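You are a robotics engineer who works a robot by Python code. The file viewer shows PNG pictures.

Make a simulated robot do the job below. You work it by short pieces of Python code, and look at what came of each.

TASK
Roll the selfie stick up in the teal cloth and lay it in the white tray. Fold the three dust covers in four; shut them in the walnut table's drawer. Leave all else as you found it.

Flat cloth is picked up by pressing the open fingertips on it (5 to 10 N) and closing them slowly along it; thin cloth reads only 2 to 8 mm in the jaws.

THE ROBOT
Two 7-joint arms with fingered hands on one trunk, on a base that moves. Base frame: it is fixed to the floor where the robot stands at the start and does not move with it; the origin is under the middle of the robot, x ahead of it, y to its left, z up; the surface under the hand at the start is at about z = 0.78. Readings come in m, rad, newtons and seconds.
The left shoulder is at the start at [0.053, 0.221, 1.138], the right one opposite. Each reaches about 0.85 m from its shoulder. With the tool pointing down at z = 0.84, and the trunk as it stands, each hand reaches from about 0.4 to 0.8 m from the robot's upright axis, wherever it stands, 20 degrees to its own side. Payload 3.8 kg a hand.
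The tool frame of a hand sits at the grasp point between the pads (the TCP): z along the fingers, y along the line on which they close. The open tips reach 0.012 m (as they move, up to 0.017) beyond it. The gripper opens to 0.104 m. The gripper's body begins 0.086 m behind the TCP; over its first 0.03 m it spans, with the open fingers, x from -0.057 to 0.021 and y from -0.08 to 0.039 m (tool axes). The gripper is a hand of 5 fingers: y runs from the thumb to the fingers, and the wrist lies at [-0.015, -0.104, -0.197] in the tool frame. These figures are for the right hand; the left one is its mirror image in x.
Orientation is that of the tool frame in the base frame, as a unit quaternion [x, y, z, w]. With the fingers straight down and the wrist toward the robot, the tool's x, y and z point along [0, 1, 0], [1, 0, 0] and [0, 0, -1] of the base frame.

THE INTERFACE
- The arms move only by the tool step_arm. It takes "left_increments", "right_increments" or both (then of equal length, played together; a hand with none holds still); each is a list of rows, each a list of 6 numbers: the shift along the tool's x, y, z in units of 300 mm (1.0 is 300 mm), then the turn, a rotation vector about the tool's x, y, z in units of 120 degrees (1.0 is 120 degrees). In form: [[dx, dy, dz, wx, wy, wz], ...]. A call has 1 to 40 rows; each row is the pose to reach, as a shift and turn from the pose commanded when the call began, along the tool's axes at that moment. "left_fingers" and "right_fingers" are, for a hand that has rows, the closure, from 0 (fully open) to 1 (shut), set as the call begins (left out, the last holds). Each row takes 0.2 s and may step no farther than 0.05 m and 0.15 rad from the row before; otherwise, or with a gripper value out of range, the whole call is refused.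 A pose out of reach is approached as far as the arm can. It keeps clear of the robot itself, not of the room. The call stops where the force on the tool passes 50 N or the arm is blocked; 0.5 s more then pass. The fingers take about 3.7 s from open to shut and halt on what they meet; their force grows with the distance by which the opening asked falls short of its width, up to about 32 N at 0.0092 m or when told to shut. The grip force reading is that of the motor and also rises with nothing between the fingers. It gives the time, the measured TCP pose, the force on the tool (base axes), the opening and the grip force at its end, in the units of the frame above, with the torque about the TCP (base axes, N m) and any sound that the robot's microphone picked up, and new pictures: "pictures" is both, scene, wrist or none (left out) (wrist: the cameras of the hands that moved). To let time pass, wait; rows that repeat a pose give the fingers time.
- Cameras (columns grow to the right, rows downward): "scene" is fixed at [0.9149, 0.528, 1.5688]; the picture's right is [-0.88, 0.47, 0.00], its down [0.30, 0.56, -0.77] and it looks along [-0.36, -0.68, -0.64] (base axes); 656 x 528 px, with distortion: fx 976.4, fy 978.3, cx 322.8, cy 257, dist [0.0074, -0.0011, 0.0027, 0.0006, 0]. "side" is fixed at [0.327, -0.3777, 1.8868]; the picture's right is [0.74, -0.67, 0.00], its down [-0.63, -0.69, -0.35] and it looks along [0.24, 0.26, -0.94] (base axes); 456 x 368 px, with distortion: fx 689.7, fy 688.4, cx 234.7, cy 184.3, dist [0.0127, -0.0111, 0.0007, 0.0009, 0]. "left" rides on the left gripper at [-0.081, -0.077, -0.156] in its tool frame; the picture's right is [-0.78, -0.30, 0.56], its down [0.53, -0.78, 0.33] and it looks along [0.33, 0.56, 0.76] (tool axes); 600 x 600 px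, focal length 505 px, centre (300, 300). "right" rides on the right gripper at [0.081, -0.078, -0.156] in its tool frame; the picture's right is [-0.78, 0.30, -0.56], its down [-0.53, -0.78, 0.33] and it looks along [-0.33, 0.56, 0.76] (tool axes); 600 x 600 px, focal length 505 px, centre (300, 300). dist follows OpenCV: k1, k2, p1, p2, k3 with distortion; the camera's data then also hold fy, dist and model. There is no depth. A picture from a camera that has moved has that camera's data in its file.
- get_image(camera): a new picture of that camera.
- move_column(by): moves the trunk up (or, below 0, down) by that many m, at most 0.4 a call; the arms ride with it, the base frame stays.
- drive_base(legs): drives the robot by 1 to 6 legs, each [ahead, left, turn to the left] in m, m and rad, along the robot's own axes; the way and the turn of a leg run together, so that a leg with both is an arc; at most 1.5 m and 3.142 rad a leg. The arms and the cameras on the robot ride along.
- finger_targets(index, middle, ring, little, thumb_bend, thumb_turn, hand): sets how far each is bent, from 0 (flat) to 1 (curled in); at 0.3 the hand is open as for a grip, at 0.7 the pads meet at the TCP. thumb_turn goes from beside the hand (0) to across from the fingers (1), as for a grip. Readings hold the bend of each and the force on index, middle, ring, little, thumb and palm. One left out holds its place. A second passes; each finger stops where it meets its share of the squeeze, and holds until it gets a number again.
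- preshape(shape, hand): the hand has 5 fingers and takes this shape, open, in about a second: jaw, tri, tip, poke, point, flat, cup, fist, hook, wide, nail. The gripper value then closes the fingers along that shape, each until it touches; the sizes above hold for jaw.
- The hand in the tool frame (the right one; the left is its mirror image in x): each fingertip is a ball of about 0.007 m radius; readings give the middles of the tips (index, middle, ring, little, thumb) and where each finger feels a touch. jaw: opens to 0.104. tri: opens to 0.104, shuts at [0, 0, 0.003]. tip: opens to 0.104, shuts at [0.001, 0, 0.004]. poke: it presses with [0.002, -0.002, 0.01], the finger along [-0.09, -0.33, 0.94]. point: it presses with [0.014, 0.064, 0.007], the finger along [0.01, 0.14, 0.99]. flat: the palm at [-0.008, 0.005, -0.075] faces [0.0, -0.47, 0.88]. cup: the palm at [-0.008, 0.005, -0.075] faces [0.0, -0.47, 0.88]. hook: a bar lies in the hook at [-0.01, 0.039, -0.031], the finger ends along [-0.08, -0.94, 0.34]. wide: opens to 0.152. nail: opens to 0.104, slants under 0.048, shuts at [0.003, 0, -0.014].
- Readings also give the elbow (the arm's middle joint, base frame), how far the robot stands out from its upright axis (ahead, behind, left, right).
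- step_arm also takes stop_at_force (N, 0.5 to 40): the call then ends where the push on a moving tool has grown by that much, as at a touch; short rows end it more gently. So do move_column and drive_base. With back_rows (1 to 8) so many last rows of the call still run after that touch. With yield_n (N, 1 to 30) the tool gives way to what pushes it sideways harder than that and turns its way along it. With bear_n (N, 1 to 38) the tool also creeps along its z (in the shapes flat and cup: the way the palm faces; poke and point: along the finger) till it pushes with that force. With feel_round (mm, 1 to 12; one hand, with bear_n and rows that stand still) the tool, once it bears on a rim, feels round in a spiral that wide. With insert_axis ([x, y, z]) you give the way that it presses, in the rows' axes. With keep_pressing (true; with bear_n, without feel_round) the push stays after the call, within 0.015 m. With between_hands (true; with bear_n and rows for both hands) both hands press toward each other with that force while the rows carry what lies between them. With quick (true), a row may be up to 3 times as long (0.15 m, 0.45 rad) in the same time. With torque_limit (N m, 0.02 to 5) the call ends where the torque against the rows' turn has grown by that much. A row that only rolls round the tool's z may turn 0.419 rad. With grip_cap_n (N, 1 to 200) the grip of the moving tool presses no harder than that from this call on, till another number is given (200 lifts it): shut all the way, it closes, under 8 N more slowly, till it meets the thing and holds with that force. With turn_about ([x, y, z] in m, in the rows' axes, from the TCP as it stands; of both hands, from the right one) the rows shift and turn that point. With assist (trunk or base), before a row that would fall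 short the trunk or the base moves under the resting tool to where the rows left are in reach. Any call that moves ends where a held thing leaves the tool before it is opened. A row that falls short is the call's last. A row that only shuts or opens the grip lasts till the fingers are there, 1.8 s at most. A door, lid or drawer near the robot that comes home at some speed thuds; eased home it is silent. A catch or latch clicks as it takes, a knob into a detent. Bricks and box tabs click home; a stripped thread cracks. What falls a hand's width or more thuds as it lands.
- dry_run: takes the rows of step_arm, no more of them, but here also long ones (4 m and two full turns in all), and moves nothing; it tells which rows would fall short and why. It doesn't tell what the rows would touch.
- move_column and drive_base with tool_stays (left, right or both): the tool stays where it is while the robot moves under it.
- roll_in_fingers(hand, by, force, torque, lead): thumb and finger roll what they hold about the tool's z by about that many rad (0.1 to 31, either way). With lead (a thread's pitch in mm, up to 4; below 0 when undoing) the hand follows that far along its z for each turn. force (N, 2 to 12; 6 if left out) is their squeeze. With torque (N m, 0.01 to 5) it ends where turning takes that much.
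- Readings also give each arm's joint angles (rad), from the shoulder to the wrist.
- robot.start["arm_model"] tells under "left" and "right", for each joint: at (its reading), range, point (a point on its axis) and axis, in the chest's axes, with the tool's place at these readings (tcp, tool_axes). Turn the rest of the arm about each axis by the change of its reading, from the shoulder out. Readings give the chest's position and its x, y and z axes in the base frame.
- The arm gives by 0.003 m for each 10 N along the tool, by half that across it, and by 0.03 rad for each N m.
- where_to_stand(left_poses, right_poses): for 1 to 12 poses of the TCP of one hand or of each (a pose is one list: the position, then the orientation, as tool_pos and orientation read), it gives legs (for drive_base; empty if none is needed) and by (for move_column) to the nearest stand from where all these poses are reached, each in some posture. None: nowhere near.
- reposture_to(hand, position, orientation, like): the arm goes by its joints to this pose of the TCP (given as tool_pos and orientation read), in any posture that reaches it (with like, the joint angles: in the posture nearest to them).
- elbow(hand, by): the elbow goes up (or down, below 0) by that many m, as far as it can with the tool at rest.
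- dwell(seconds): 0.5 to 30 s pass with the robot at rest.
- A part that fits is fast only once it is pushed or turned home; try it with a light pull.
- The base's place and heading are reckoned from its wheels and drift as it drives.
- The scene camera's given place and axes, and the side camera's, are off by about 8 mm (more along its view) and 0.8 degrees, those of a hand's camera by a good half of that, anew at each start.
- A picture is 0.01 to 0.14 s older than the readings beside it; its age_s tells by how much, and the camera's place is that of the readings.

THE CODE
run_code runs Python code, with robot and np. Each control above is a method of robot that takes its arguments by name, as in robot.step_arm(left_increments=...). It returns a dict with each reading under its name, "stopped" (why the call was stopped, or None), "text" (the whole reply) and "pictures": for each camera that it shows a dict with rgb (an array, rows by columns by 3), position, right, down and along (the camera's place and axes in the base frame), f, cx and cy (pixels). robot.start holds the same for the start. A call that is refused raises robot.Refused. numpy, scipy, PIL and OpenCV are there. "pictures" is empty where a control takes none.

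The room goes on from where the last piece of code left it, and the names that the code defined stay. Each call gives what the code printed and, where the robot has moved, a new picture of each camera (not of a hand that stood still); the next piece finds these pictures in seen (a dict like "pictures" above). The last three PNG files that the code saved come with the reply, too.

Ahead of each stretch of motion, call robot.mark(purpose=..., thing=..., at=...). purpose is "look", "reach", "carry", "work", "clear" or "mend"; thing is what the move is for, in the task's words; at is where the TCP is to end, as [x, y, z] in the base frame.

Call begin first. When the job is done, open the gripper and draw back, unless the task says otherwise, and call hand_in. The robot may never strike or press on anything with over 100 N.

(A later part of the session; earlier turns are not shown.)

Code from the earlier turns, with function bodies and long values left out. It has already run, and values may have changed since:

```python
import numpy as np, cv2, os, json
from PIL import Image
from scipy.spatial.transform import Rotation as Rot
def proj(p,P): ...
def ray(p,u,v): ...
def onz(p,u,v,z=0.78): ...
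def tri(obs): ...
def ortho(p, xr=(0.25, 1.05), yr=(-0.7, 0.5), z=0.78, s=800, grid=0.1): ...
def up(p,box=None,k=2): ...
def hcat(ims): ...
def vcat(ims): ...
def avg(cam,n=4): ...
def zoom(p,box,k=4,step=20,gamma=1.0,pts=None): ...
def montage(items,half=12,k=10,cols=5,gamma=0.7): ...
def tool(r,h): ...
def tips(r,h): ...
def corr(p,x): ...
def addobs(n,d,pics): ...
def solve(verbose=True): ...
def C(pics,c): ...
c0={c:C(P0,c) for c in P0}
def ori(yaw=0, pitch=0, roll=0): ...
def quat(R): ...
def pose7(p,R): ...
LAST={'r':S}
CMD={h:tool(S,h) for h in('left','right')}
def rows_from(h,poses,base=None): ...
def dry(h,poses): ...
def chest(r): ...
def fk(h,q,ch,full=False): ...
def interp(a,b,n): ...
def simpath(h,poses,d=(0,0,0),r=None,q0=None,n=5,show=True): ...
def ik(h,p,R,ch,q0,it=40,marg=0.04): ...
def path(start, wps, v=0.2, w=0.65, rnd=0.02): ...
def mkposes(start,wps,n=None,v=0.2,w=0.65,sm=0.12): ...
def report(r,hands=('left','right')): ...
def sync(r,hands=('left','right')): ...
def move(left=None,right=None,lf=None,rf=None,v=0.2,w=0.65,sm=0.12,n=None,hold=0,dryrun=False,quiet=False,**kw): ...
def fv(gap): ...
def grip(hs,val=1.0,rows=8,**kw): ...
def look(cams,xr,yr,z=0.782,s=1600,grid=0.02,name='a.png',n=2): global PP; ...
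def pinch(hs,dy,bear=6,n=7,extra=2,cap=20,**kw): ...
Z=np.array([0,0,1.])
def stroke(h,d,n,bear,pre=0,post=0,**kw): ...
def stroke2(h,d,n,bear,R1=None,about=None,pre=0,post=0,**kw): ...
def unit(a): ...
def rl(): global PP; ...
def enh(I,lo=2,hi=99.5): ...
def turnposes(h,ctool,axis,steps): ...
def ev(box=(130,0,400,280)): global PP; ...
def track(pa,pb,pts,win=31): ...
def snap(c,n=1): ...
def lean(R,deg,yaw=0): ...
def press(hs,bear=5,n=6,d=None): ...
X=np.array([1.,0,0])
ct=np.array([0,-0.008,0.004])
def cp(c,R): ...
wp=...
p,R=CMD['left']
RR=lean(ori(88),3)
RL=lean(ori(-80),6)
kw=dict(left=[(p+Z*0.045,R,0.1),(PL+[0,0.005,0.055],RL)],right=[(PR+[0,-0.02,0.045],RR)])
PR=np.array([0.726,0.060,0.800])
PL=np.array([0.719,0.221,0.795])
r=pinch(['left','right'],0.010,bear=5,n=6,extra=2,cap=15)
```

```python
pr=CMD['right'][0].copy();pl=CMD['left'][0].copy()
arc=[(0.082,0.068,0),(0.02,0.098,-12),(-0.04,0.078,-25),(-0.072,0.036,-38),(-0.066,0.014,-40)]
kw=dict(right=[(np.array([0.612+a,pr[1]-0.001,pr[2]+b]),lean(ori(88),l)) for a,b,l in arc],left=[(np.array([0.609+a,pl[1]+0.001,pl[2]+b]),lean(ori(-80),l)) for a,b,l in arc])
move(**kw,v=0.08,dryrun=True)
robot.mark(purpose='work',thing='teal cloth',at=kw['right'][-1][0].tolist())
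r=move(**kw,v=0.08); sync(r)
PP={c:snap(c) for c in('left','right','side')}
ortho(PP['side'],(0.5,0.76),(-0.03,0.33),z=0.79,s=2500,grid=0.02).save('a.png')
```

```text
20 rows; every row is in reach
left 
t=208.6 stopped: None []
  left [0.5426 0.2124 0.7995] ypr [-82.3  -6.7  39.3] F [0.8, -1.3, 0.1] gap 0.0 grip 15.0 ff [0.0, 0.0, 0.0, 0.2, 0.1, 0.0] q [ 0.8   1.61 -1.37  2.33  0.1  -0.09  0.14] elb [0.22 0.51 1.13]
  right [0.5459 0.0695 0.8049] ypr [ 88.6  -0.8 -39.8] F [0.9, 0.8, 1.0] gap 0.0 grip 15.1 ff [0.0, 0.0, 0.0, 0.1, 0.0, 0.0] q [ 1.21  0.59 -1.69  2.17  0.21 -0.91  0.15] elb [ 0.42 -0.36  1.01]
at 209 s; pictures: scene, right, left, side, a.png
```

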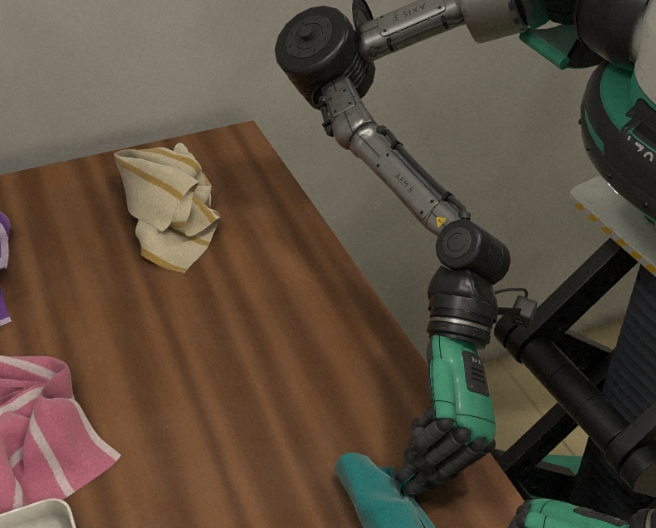

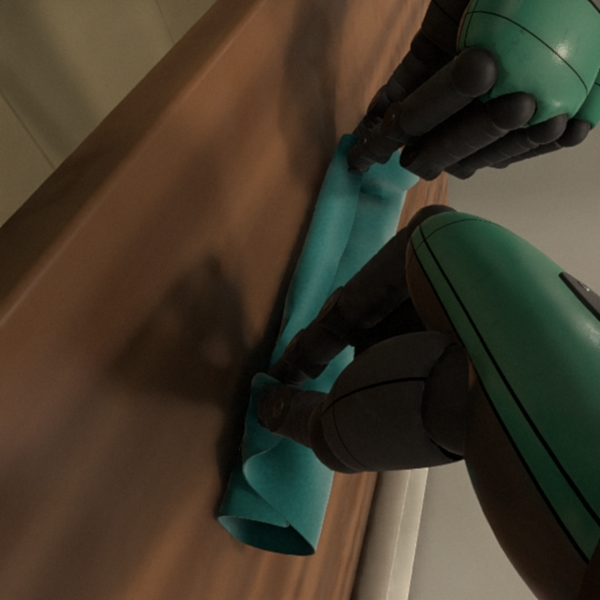

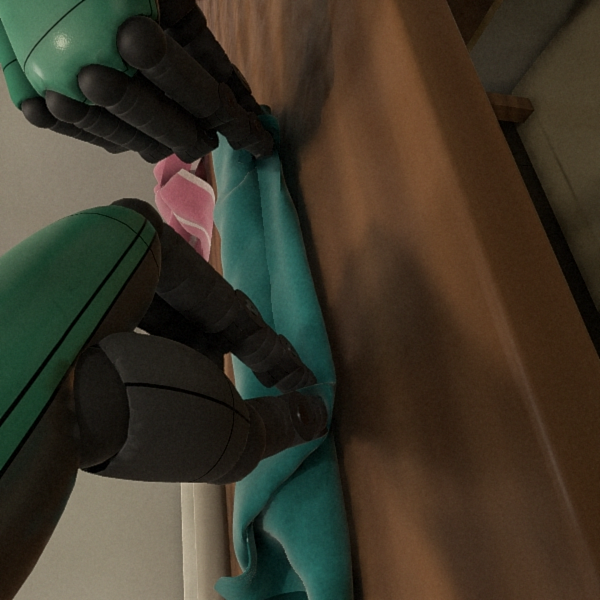

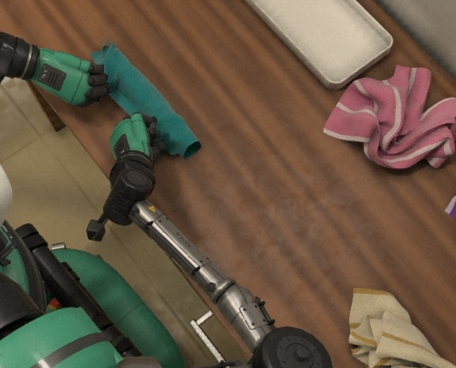

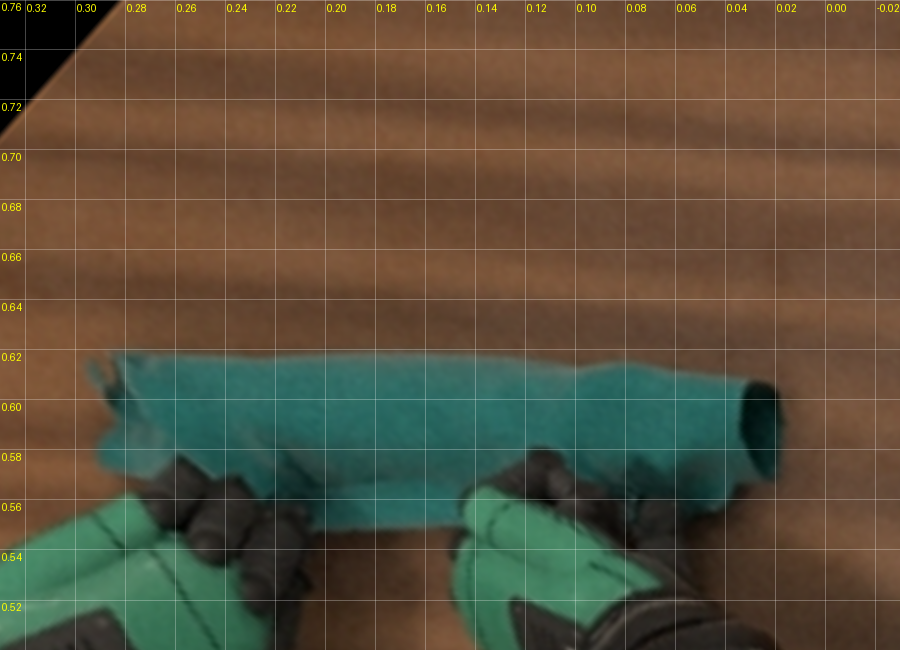

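```python
pr,Rr=CMD['right'];pl,Rl=CMD['left']
robot.mark(purpose='clear',thing='teal cloth',at=(pr-X*0.01).tolist())
r=move(right=[(pr-X*0.004-Rr[:,1]*0.009,Rr)],left=[(pl-X*0.004-Rl[:,1]*0.009,Rl)],n=4,lf=fv(0.024),rf=fv(0.024),quiet=True); sync(r)
pr,Rr=CMD['right'];pl,Rl=CMD['left']
kw=dict(right=[(pr+[-0.022,-0.003,0.02],Rr,0.06),(pr+[-0.015,-0.04,0.06],lean(ori(85),-28)),([0.60,-0.11,0.86],ori(80))],
        left=[(pl+[-0.022,0.003,0.02],Rl,0.06),(pl+[-0.005,0.0,0.065],lean(ori(-62),-22)),([0.595,0.16,0.862],ori(-6,6))])
move(**kw,dryrun=True)
robot.mark(purpose='reach',thing='selfie stick in the teal cloth',at=[0.595,0.16,0.796])
r=move(**kw,v=0.15); sync(r)
r=robot.preshape(shape='jaw',hand='left'); LAST['r']=r; sync(r)
look(['side','right','left'],(0.5,0.7),(-0.03,0.33),z=0.8,s=2000,n=2)
enh(zoom(PP['right'],(130,0,380,280),4,step=20,gamma=0.6)).save('b.png')
```

```text
17 rows; every row is in reach
left 
t=213.8 stopped: None []
  left [0.5951 0.1601 0.862 ] ypr [-5.9  5.9  0.2] F [0.1, -0.3, -0.1] gap 0.0264 grip 0.1 ff [0.0, 0.1, 0.0, 0.1, 0.1, 0.0] q [ 0.58  0.78 -0.56  2.25  0.59 -1.61  0.74] elb [0.31 0.42 0.95]
  right [ 0.5986 -0.1104  0.8601] ypr [80.1 -0.2 -0.1] F [0.2, 0.2, -0.1] gap 0.0246 grip 0.1 ff [0.0, 0.0, 0.0, 0.0, 0.1, 0.1] q [ 1.49  1.02 -1.53  1.92  1.77 -0.91 -0.64] elb [ 0.37 -0.46  1.1 ]
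at 215 s; pictures: scene, right, left, side, a.png, b.png
```

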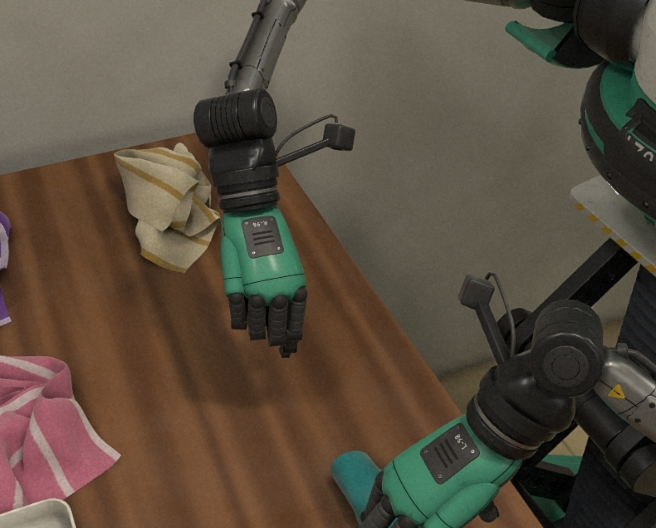

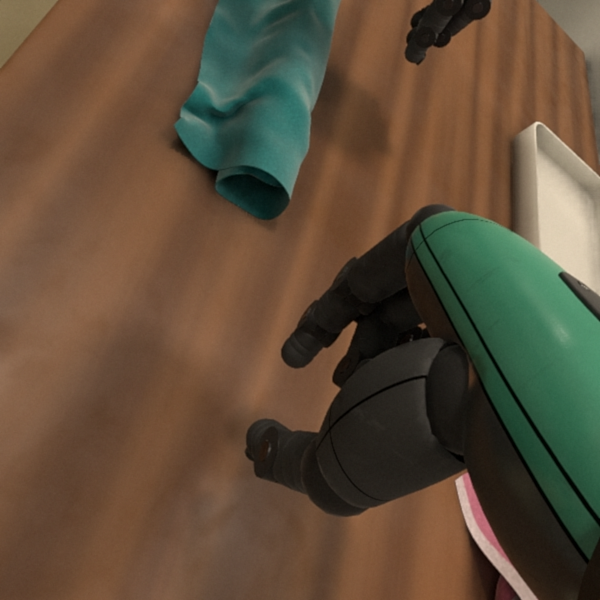

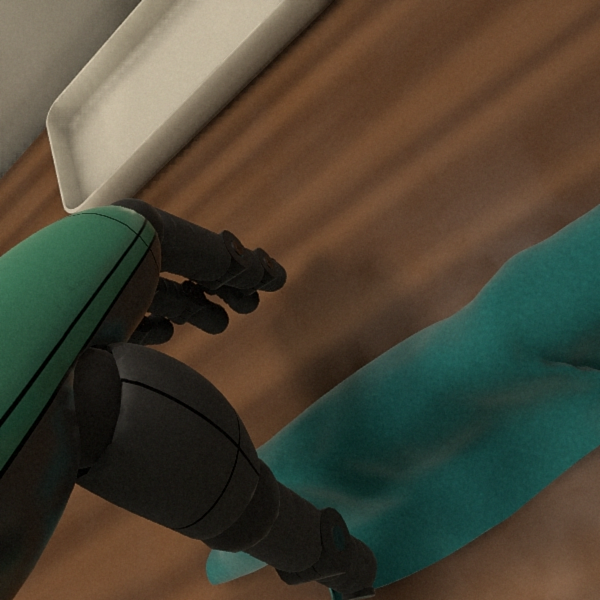

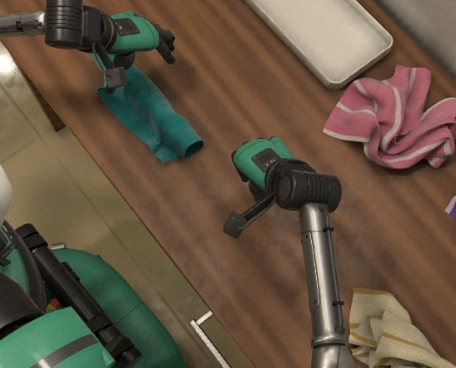

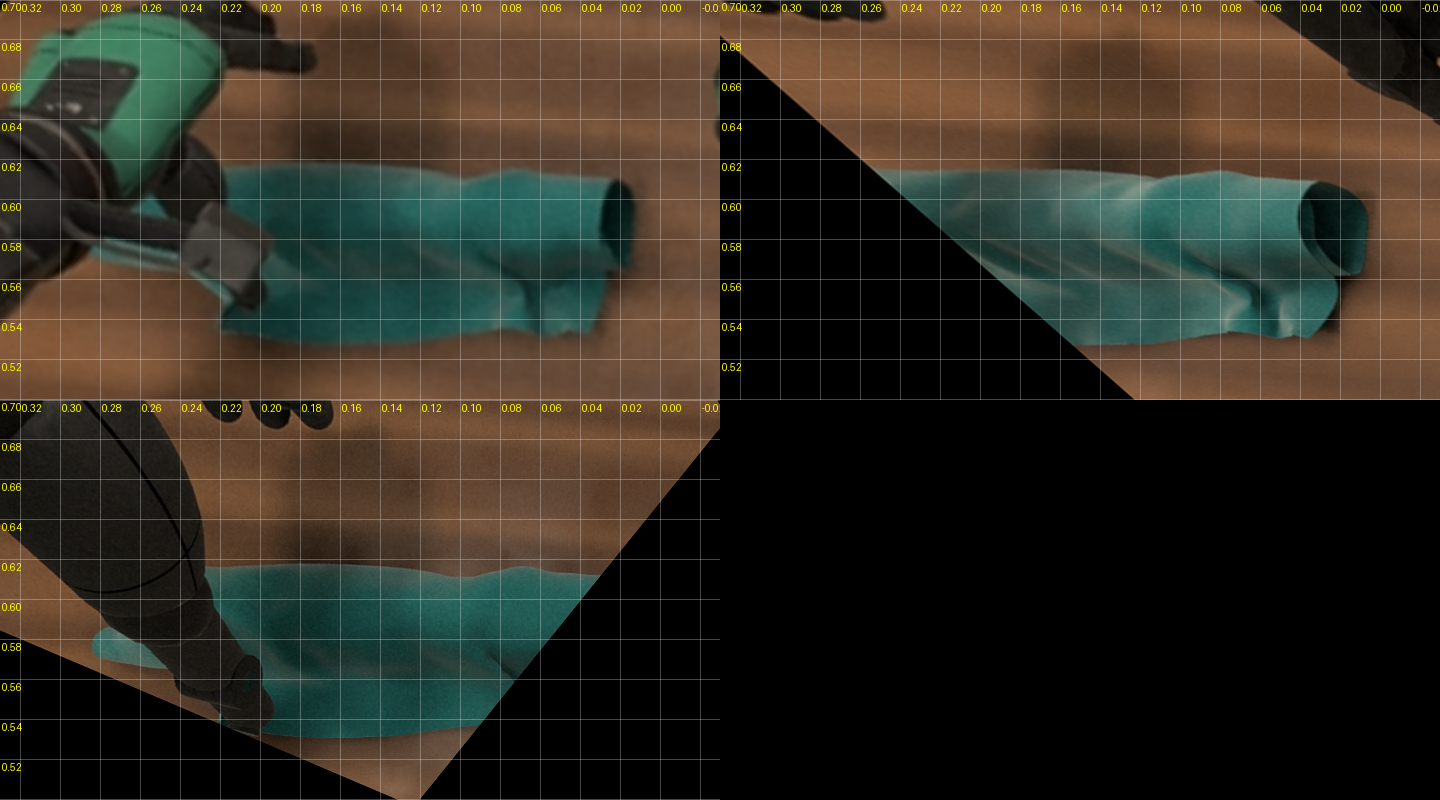

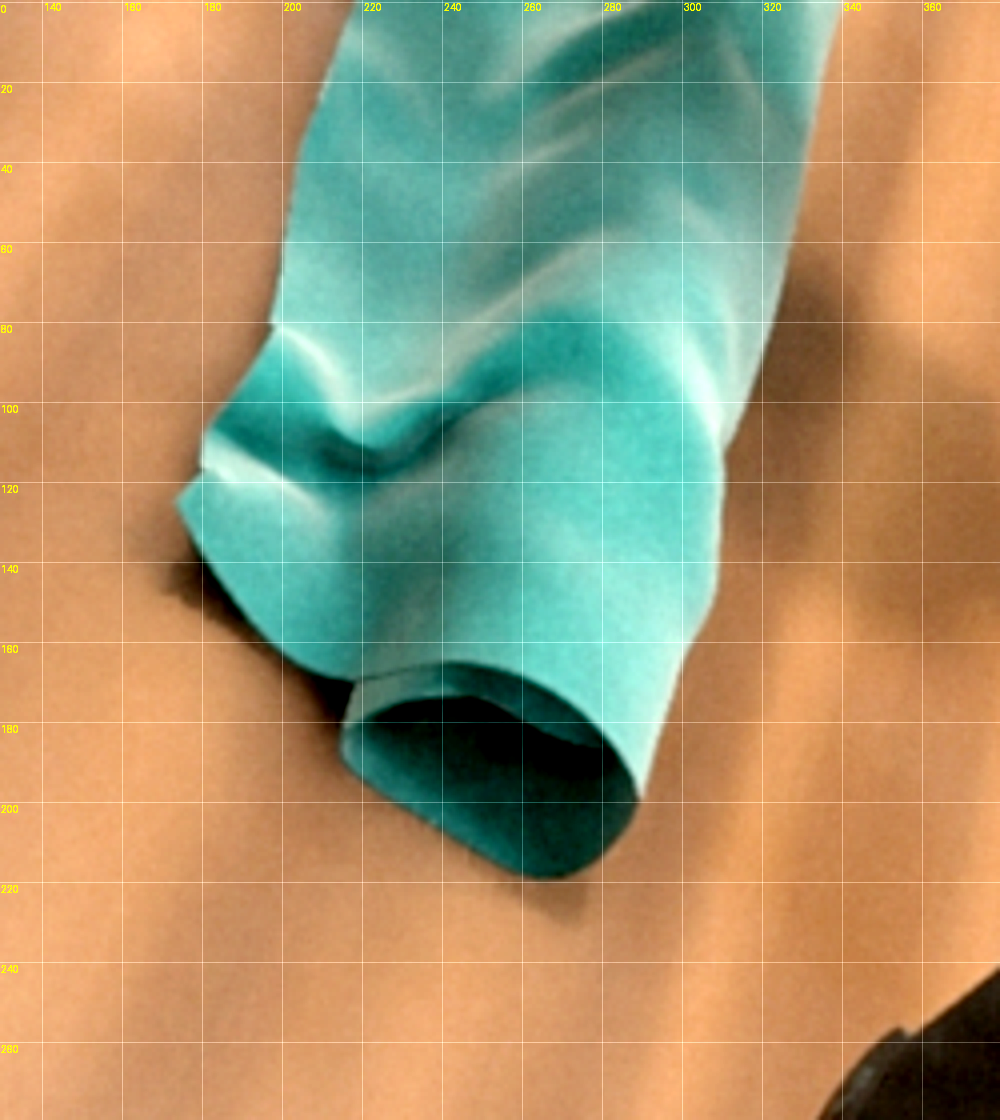

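```python
print('tray far-right rim',tri([(PP['side'],392,41),(c0['left'],334,0)]))
for z in(0.8,0.805,0.81): print(z,[onz(PP['side'],*uv,z)[:2] for uv in[(392,40),(333,83),(253,0),(352,0)]],[onz(PP['left'],*uv,z)[:2] for uv in[(47,120),(66,208)]],[onz(PP['right'],*uv,z)[:2] for uv in[(538,123)]])
G=np.array([0.592,0.158,0.796])
robot.mark(purpose='reach',thing='selfie stick in the teal cloth',at=G.tolist())
r=move(left=[(G+Z*0.025,ori(-6,5)),(G+Z*0.002,ori(-6,4),0.04)],v=0.05,lf=fv(0.064),quiet=True)
r=move(left=[(G,ori(-6,9))],n=7,hold=6,lf=1.0,grip_cap_n=18,sm=0.03); sync(r)
print(r['left_fingertips'],r.get('left_touch'))
ev((130,0,400,280))
```

```text
tray far-right rim (array([ 0.9981, -0.0595,  0.7897]), [3.5686195442101867, 5.838513821343421])
0.8 [array([ 0.9968, -0.0548]), array([ 0.8553, -0.0469]), array([0.8669, 0.1759]), array([1.0039, 0.0541])] [array([1.021 , 0.3004]), array([0.8955, 0.3079])] [array([0.8923, 0.3223])]
0.805 [array([ 0.9937, -0.0563]), array([ 0.8528, -0.0485]), array([0.8644, 0.1733]), array([1.0008, 0.0521])] [array([1.01  , 0.2956]), array([0.8873, 0.3029])] [array([0.8835, 0.311 ])]
0.81 [array([ 0.9906, -0.0578]), array([ 0.8504, -0.05  ]), array([0.8619, 0.1707]), array([0.9976, 0.0501])] [array([0.9989, 0.2908]), array([0.879 , 0.2979])] [array([0.8747, 0.2997])]
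t=220.1 stopped: None []
  left [0.5909 0.1575 0.797 ] ypr [-6.2  8.9 -0.2] F [-0.2, -0.6, 3.5] gap 0.018 grip 18.1 ff [0.8, 0.4, 0.0, 0.0, 0.8, 0.0] q [ 0.49  0.77 -0.62  2.15  0.52 -1.48  0.73] elb [0.3  0.41 0.94]
[[-0.0067, 0.0159, 0.0045], [0.0115, 0.0128, 0.0043], [0.0283, 0.0104, 0.0017], [0.0434, 0.0078, -0.0125], [-0.0015, -0.0294, 0.0035]] [[-0.0075, 0.0097, 0.0051], [0.0113, 0.0076, 0.0049], None, None, [-0.0012, -0.0219, 0.003]]
at 220 s; pictures: scene, left, side, a.png
```

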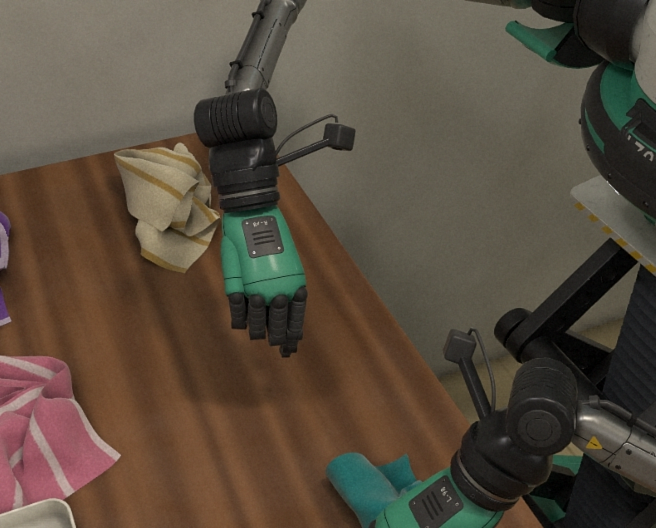

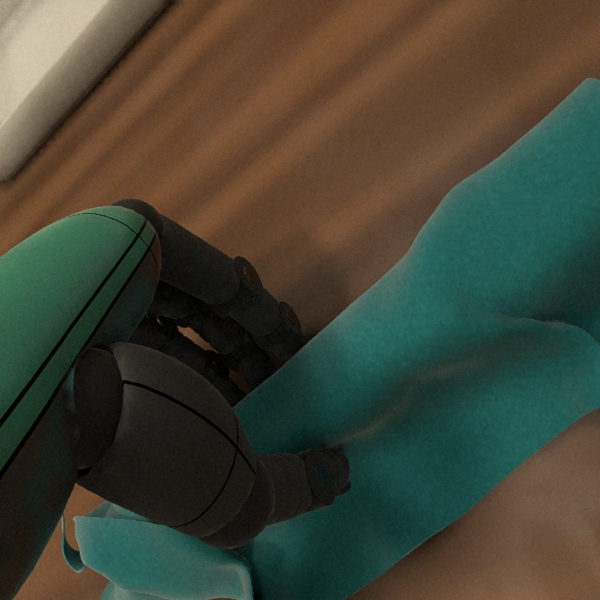

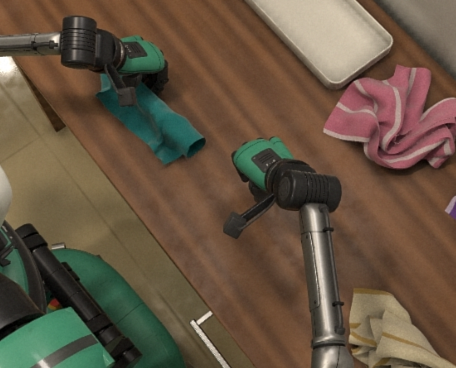

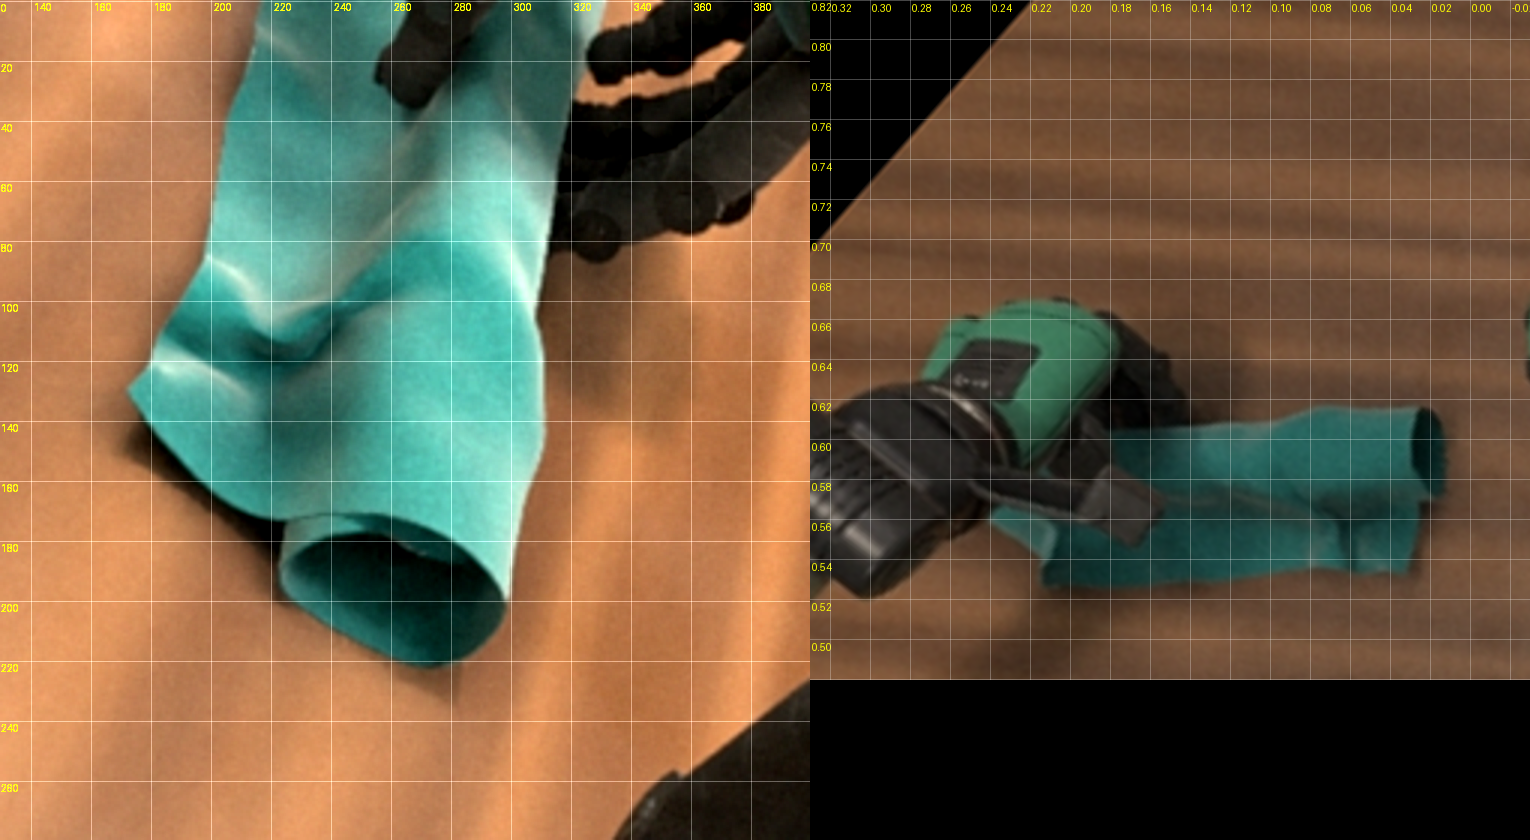

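```python
ct=np.array([0,-0.007,0.004]); p,R=CMD['left']
ax=unit(93); R0g=R.copy()
def tilt(th,dyaw): return Rot.from_euler('z',dyaw,degrees=True).as_matrix()@Rot.from_rotvec(np.radians(th)*ax).as_matrix()@R0g
c=p+R@ct
wp=[cp(c+Z*0.05,tilt(-5,0))+(0.08,),cp([0.80,0.14,0.875],tilt(-25,-5)),cp([0.962,0.128,0.865],tilt(-45,-6.5))]
move(left=wp+[cp([0.962,0.128,0.83],tilt(-45,-6.5)),cp([0.935,0.128,0.80],tilt(-33,-6.5))],v=0.15,dryrun=True)
robot.mark(purpose='carry',thing='selfie stick in the teal cloth',at=[0.94,0.128,0.805])
r=move(left=wp,v=0.15); sync(r)
PP={c:snap(c,2) for c in('right','side')}
hcat([up(PP['right'],k=1.4),enh(zoom(PP['side'],(230,0,400,110),5,step=10))]).save('a.png')
```

```text
21 rows; every row is in reach
left 
t=224.1 stopped: None []
  left [0.9665 0.1285 0.8702] ypr [-14.6 -35.1   7.8] F [0.5, -0.3, -1.6] gap 0.011 grip 17.8 ff [2.1, 0.6, 0.1, 0.0, 1.2, 0.1] q [ 1.13  0.18 -0.7   0.78  0.14 -0.36  0.42] elb [0.45 0.25 0.99]
at 224 s; pictures: scene, left, side, a.png
```

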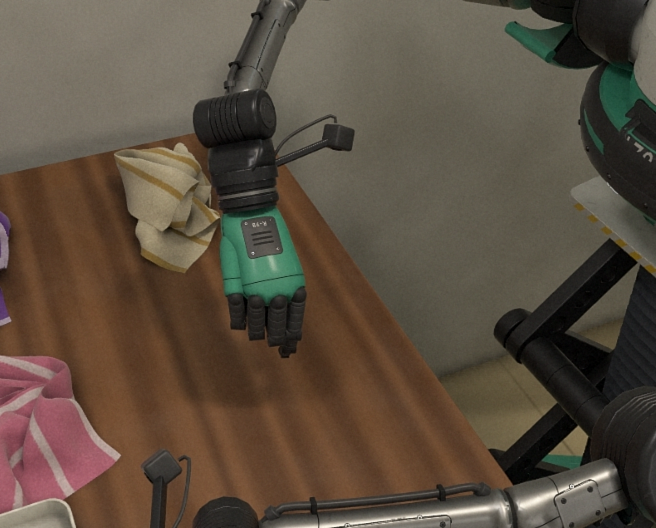

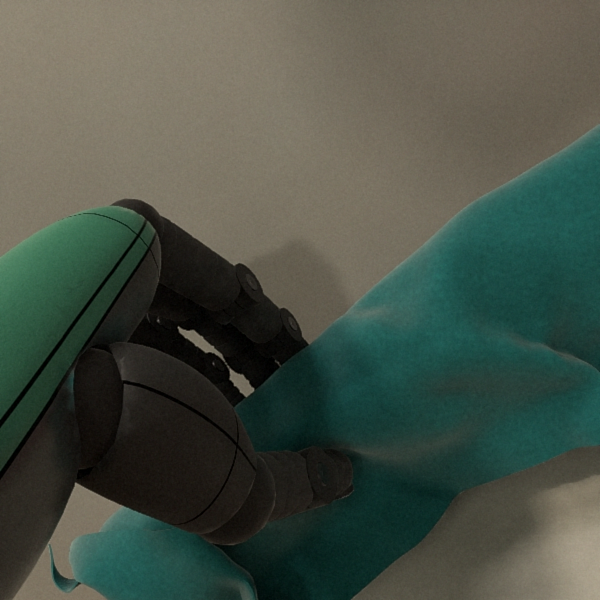

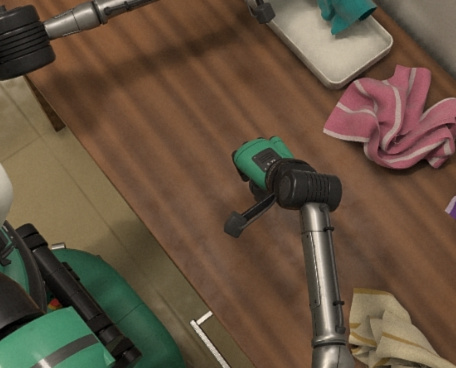

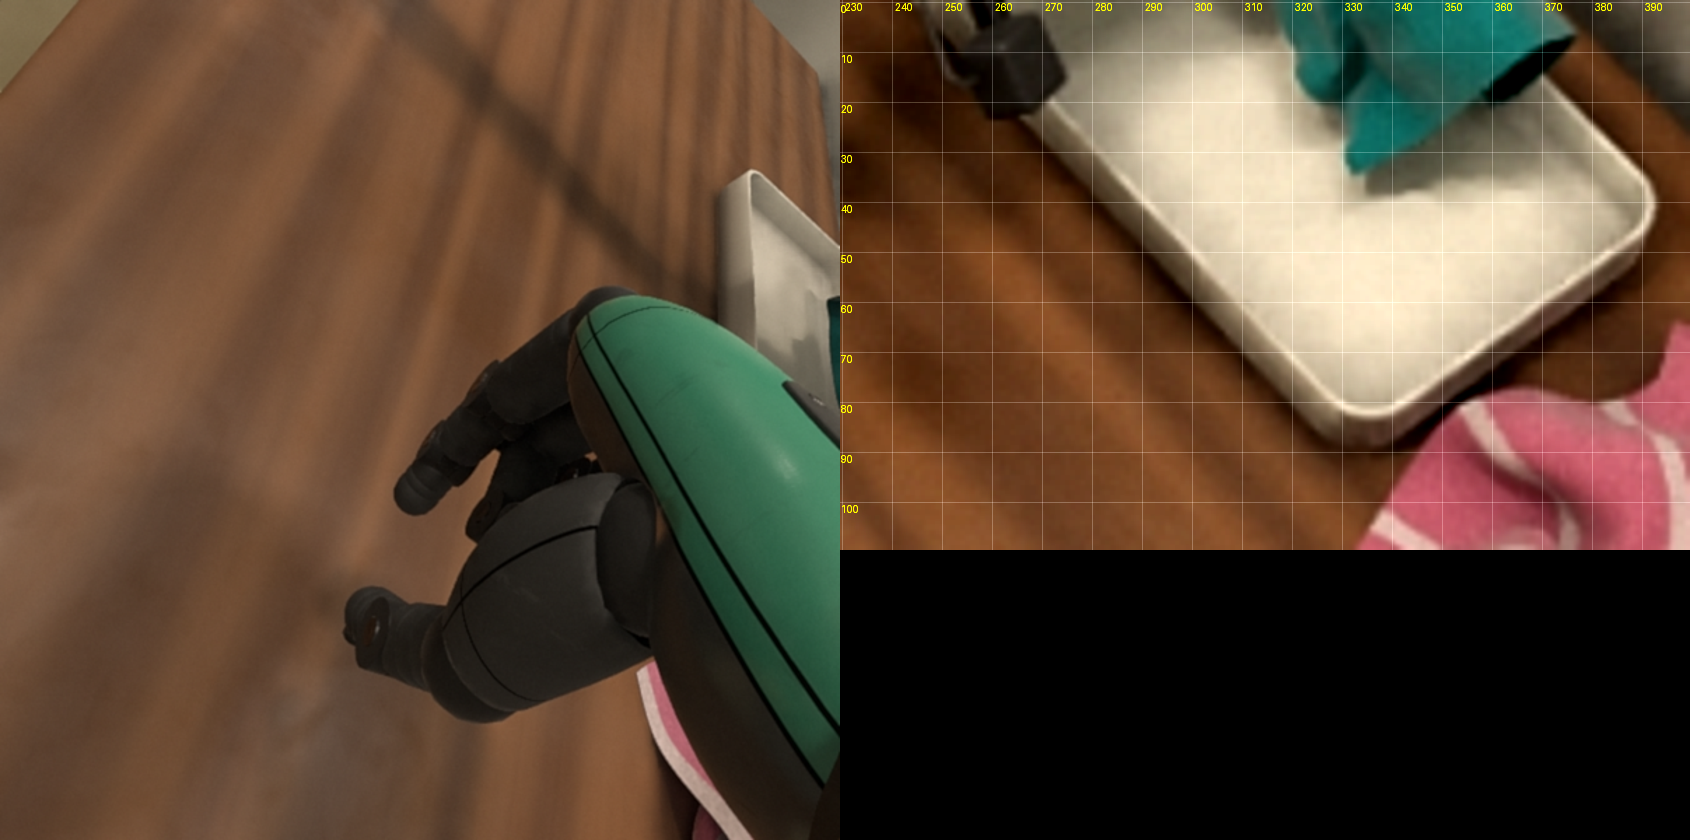

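```python
Rt=tilt(-45,-6.5)
wp=[cp([0.935,0.129,0.842],Rt),cp([0.87,0.132,0.839],Rt),cp([0.832,0.134,0.832],Rt),cp([0.885,0.131,0.829],Rt),cp([0.915,0.129,0.818],tilt(-42,-6.5))]
move(left=wp,v=0.06,dryrun=True)
robot.mark(purpose='carry',thing='selfie stick in the teal cloth',at=[0.94,0.128,0.805])
r=move(left=wp,v=0.06,sm=0.1); sync(r)
PP={c:snap(c,2) for c in('right','side')}
hcat([up(PP['right'],k=1.4),enh(zoom(PP['side'],(230,0,400,110),5,step=10))]).save('a.png')
```

```text
21 rows; every row is in reach
left 
t=229.0 stopped: None []
  left [0.9183 0.1276 0.8237] ypr [-14.2 -32.7   7.2] F [0.4, -0.3, -1.6] gap 0.0107 grip 17.9 ff [2.0, 0.5, 0.0, 0.1, 1.1, 0.0] q [ 0.92  0.26 -0.65  1.05  0.04 -0.46  0.49] elb [0.42 0.28 0.95]
at 229 s; pictures: scene, left, side, a.png
```

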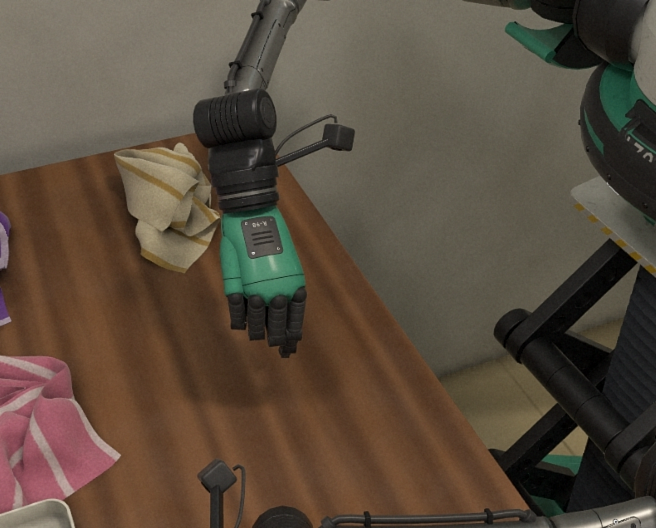

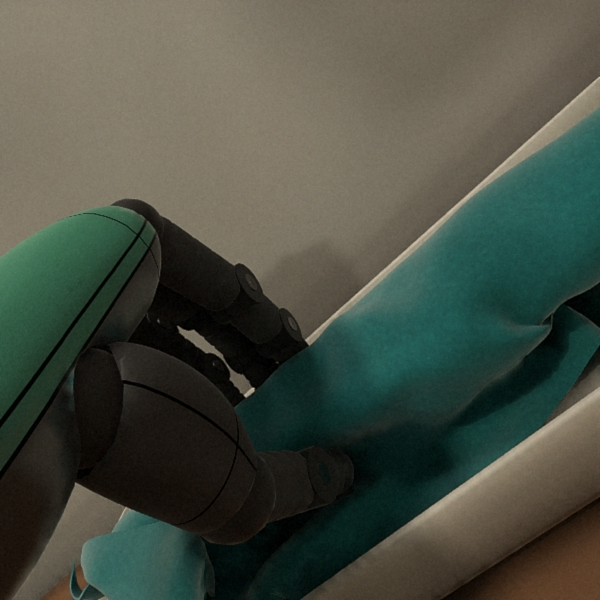

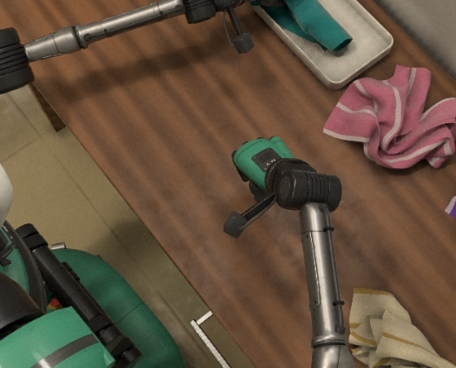

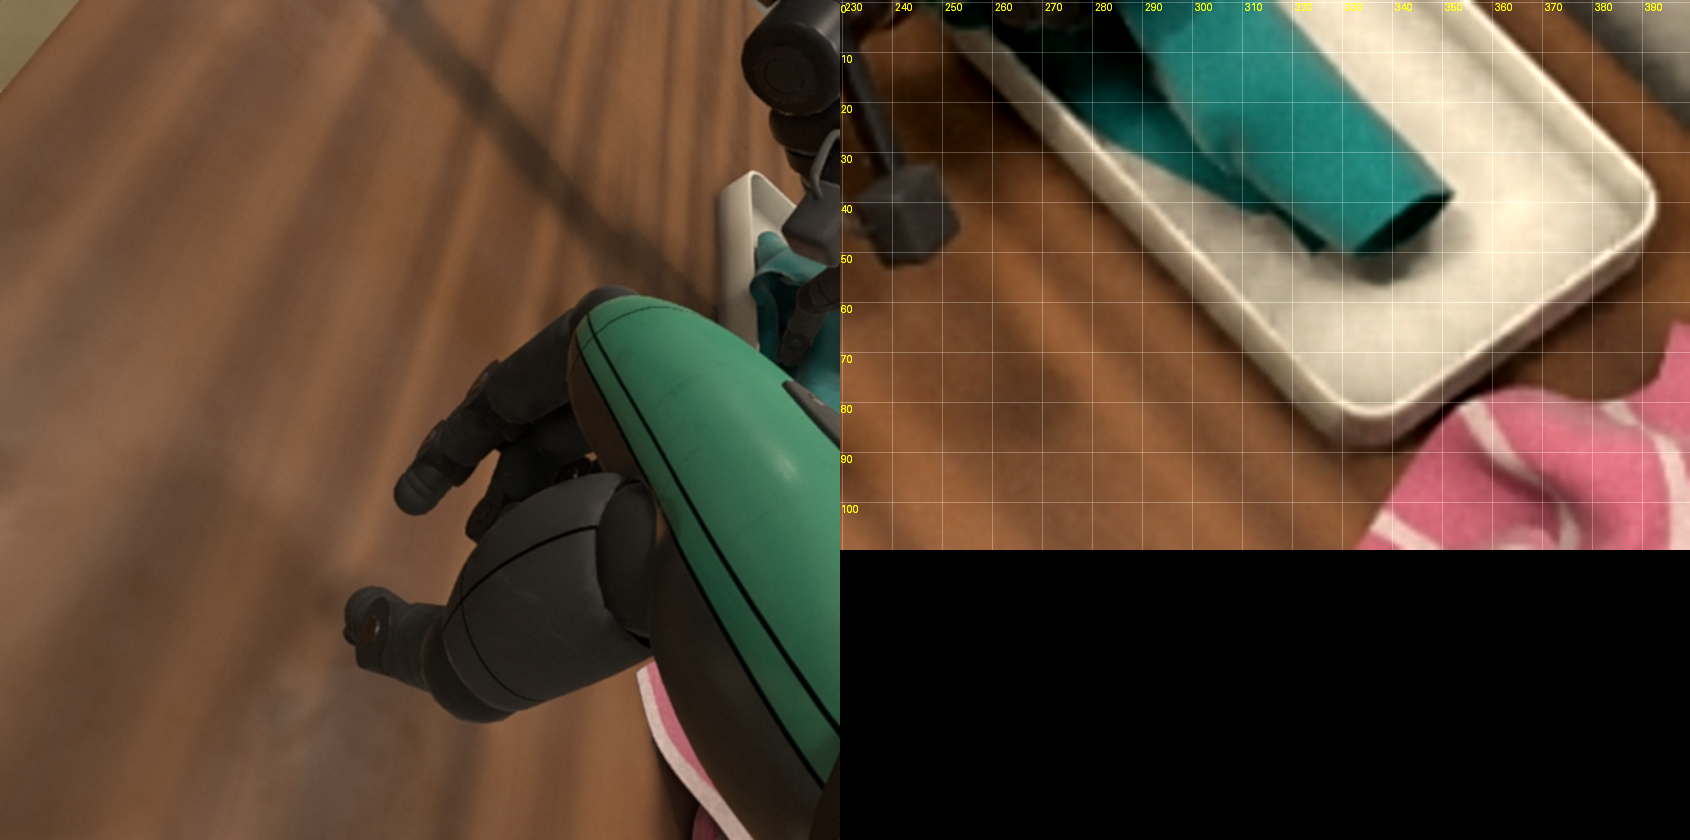

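```python
Rt=tilt(-20,-6.5)
wp=[cp([0.914,0.128,0.808],Rt)]
move(left=wp+[cp([0.914,0.128,0.795],Rt)],v=0.06,dryrun=True)
robot.mark(purpose='carry',thing='selfie stick in the teal cloth',at=[0.921,0.128,0.803])
r=move(left=wp,v=0.05,w=0.45,quiet=True); sync(r)
r=move(left=[cp([0.914,0.128,0.792],Rt)],v=0.02,sm=0.03,stop_at_force=3); sync(r)
print(r['left_fingertips'],tips(r,'left'))
PP={c:snap(c,2) for c in('side',)}
ortho(PP['side'],(0.8,1.05),(-0.1,0.2),z=0.8,s=2500,grid=0.02).save('a.png')
```

```text
6 rows; every row is in reach
left 
t=232.2 stopped: stopped in row 5 (left hand): the force on the tool changed by as much as was asked; the commanded pose now lies on the row's line, as far along as the tool got []
  left [0.9201 0.1269 0.8049] ypr [-12.8 -10.5   3.1] F [0.2, -0.4, -0.5] gap 0.0107 grip 18.5 ff [2.2, 0.6, 0.0, 0.0, 1.1, 0.0] q [ 1.23  0.13 -0.77  0.62  0.57 -0.7   0.13] elb [0.47 0.24 1.02]
[[-0.0049, 0.0136, 0.0047], [0.0106, 0.0113, 0.0064], [0.0272, 0.0093, -0.0001], [0.0421, 0.0033, -0.0116], [-0.0028, -0.0293, 0.0039]] [[0.933  0.1192 0.8025]
 [0.9344 0.1349 0.8012]
 [0.9347 0.1514 0.8081]
 [0.93   0.1671 0.8191]
 [0.8922 0.1306 0.7956]]
at 232 s; pictures: scene, left, side, a.png
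```

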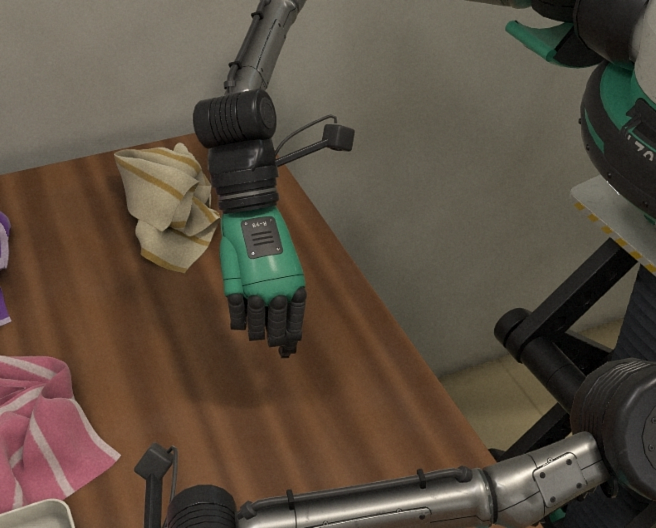

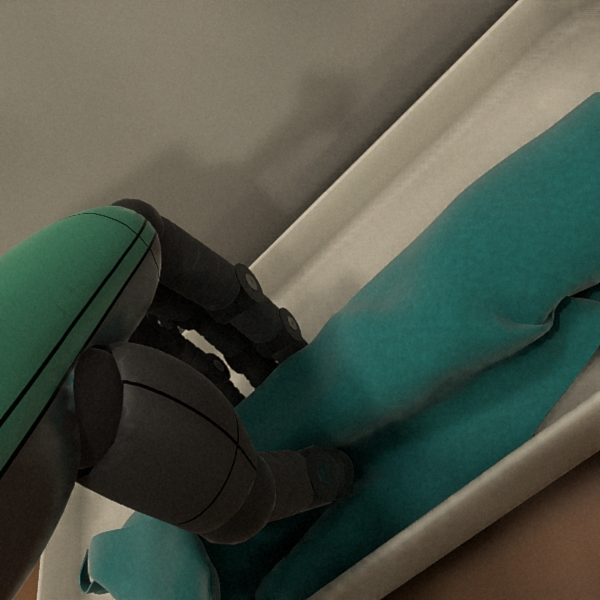

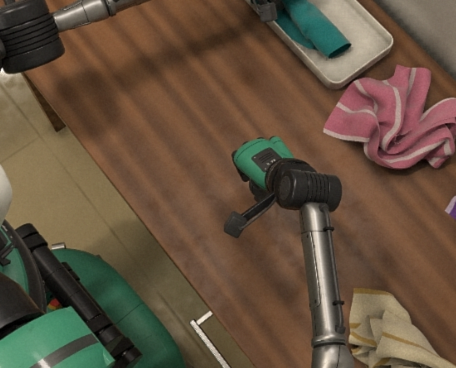

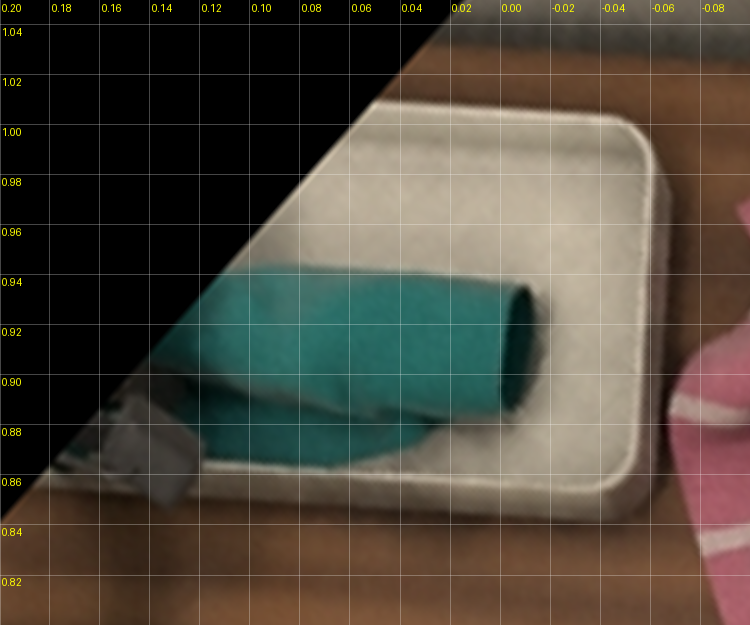

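```python
PP={c:snap(c,2 if c in('side','scene') else 1) for c in ['scene','side','left','right']}
Image.fromarray(PP['scene']['rgb']).resize((1312,1056),Image.BICUBIC).save('a.png')
Image.fromarray(PP['side']['rgb']).resize((1140,920),Image.BICUBIC).save('b.png')
hcat([Image.fromarray(PP['left']['rgb']),Image.fromarray(PP['right']['rgb'])]).save('c.png')
```

```text
at 232 s; pictures: a.png, b.png, c.png
```

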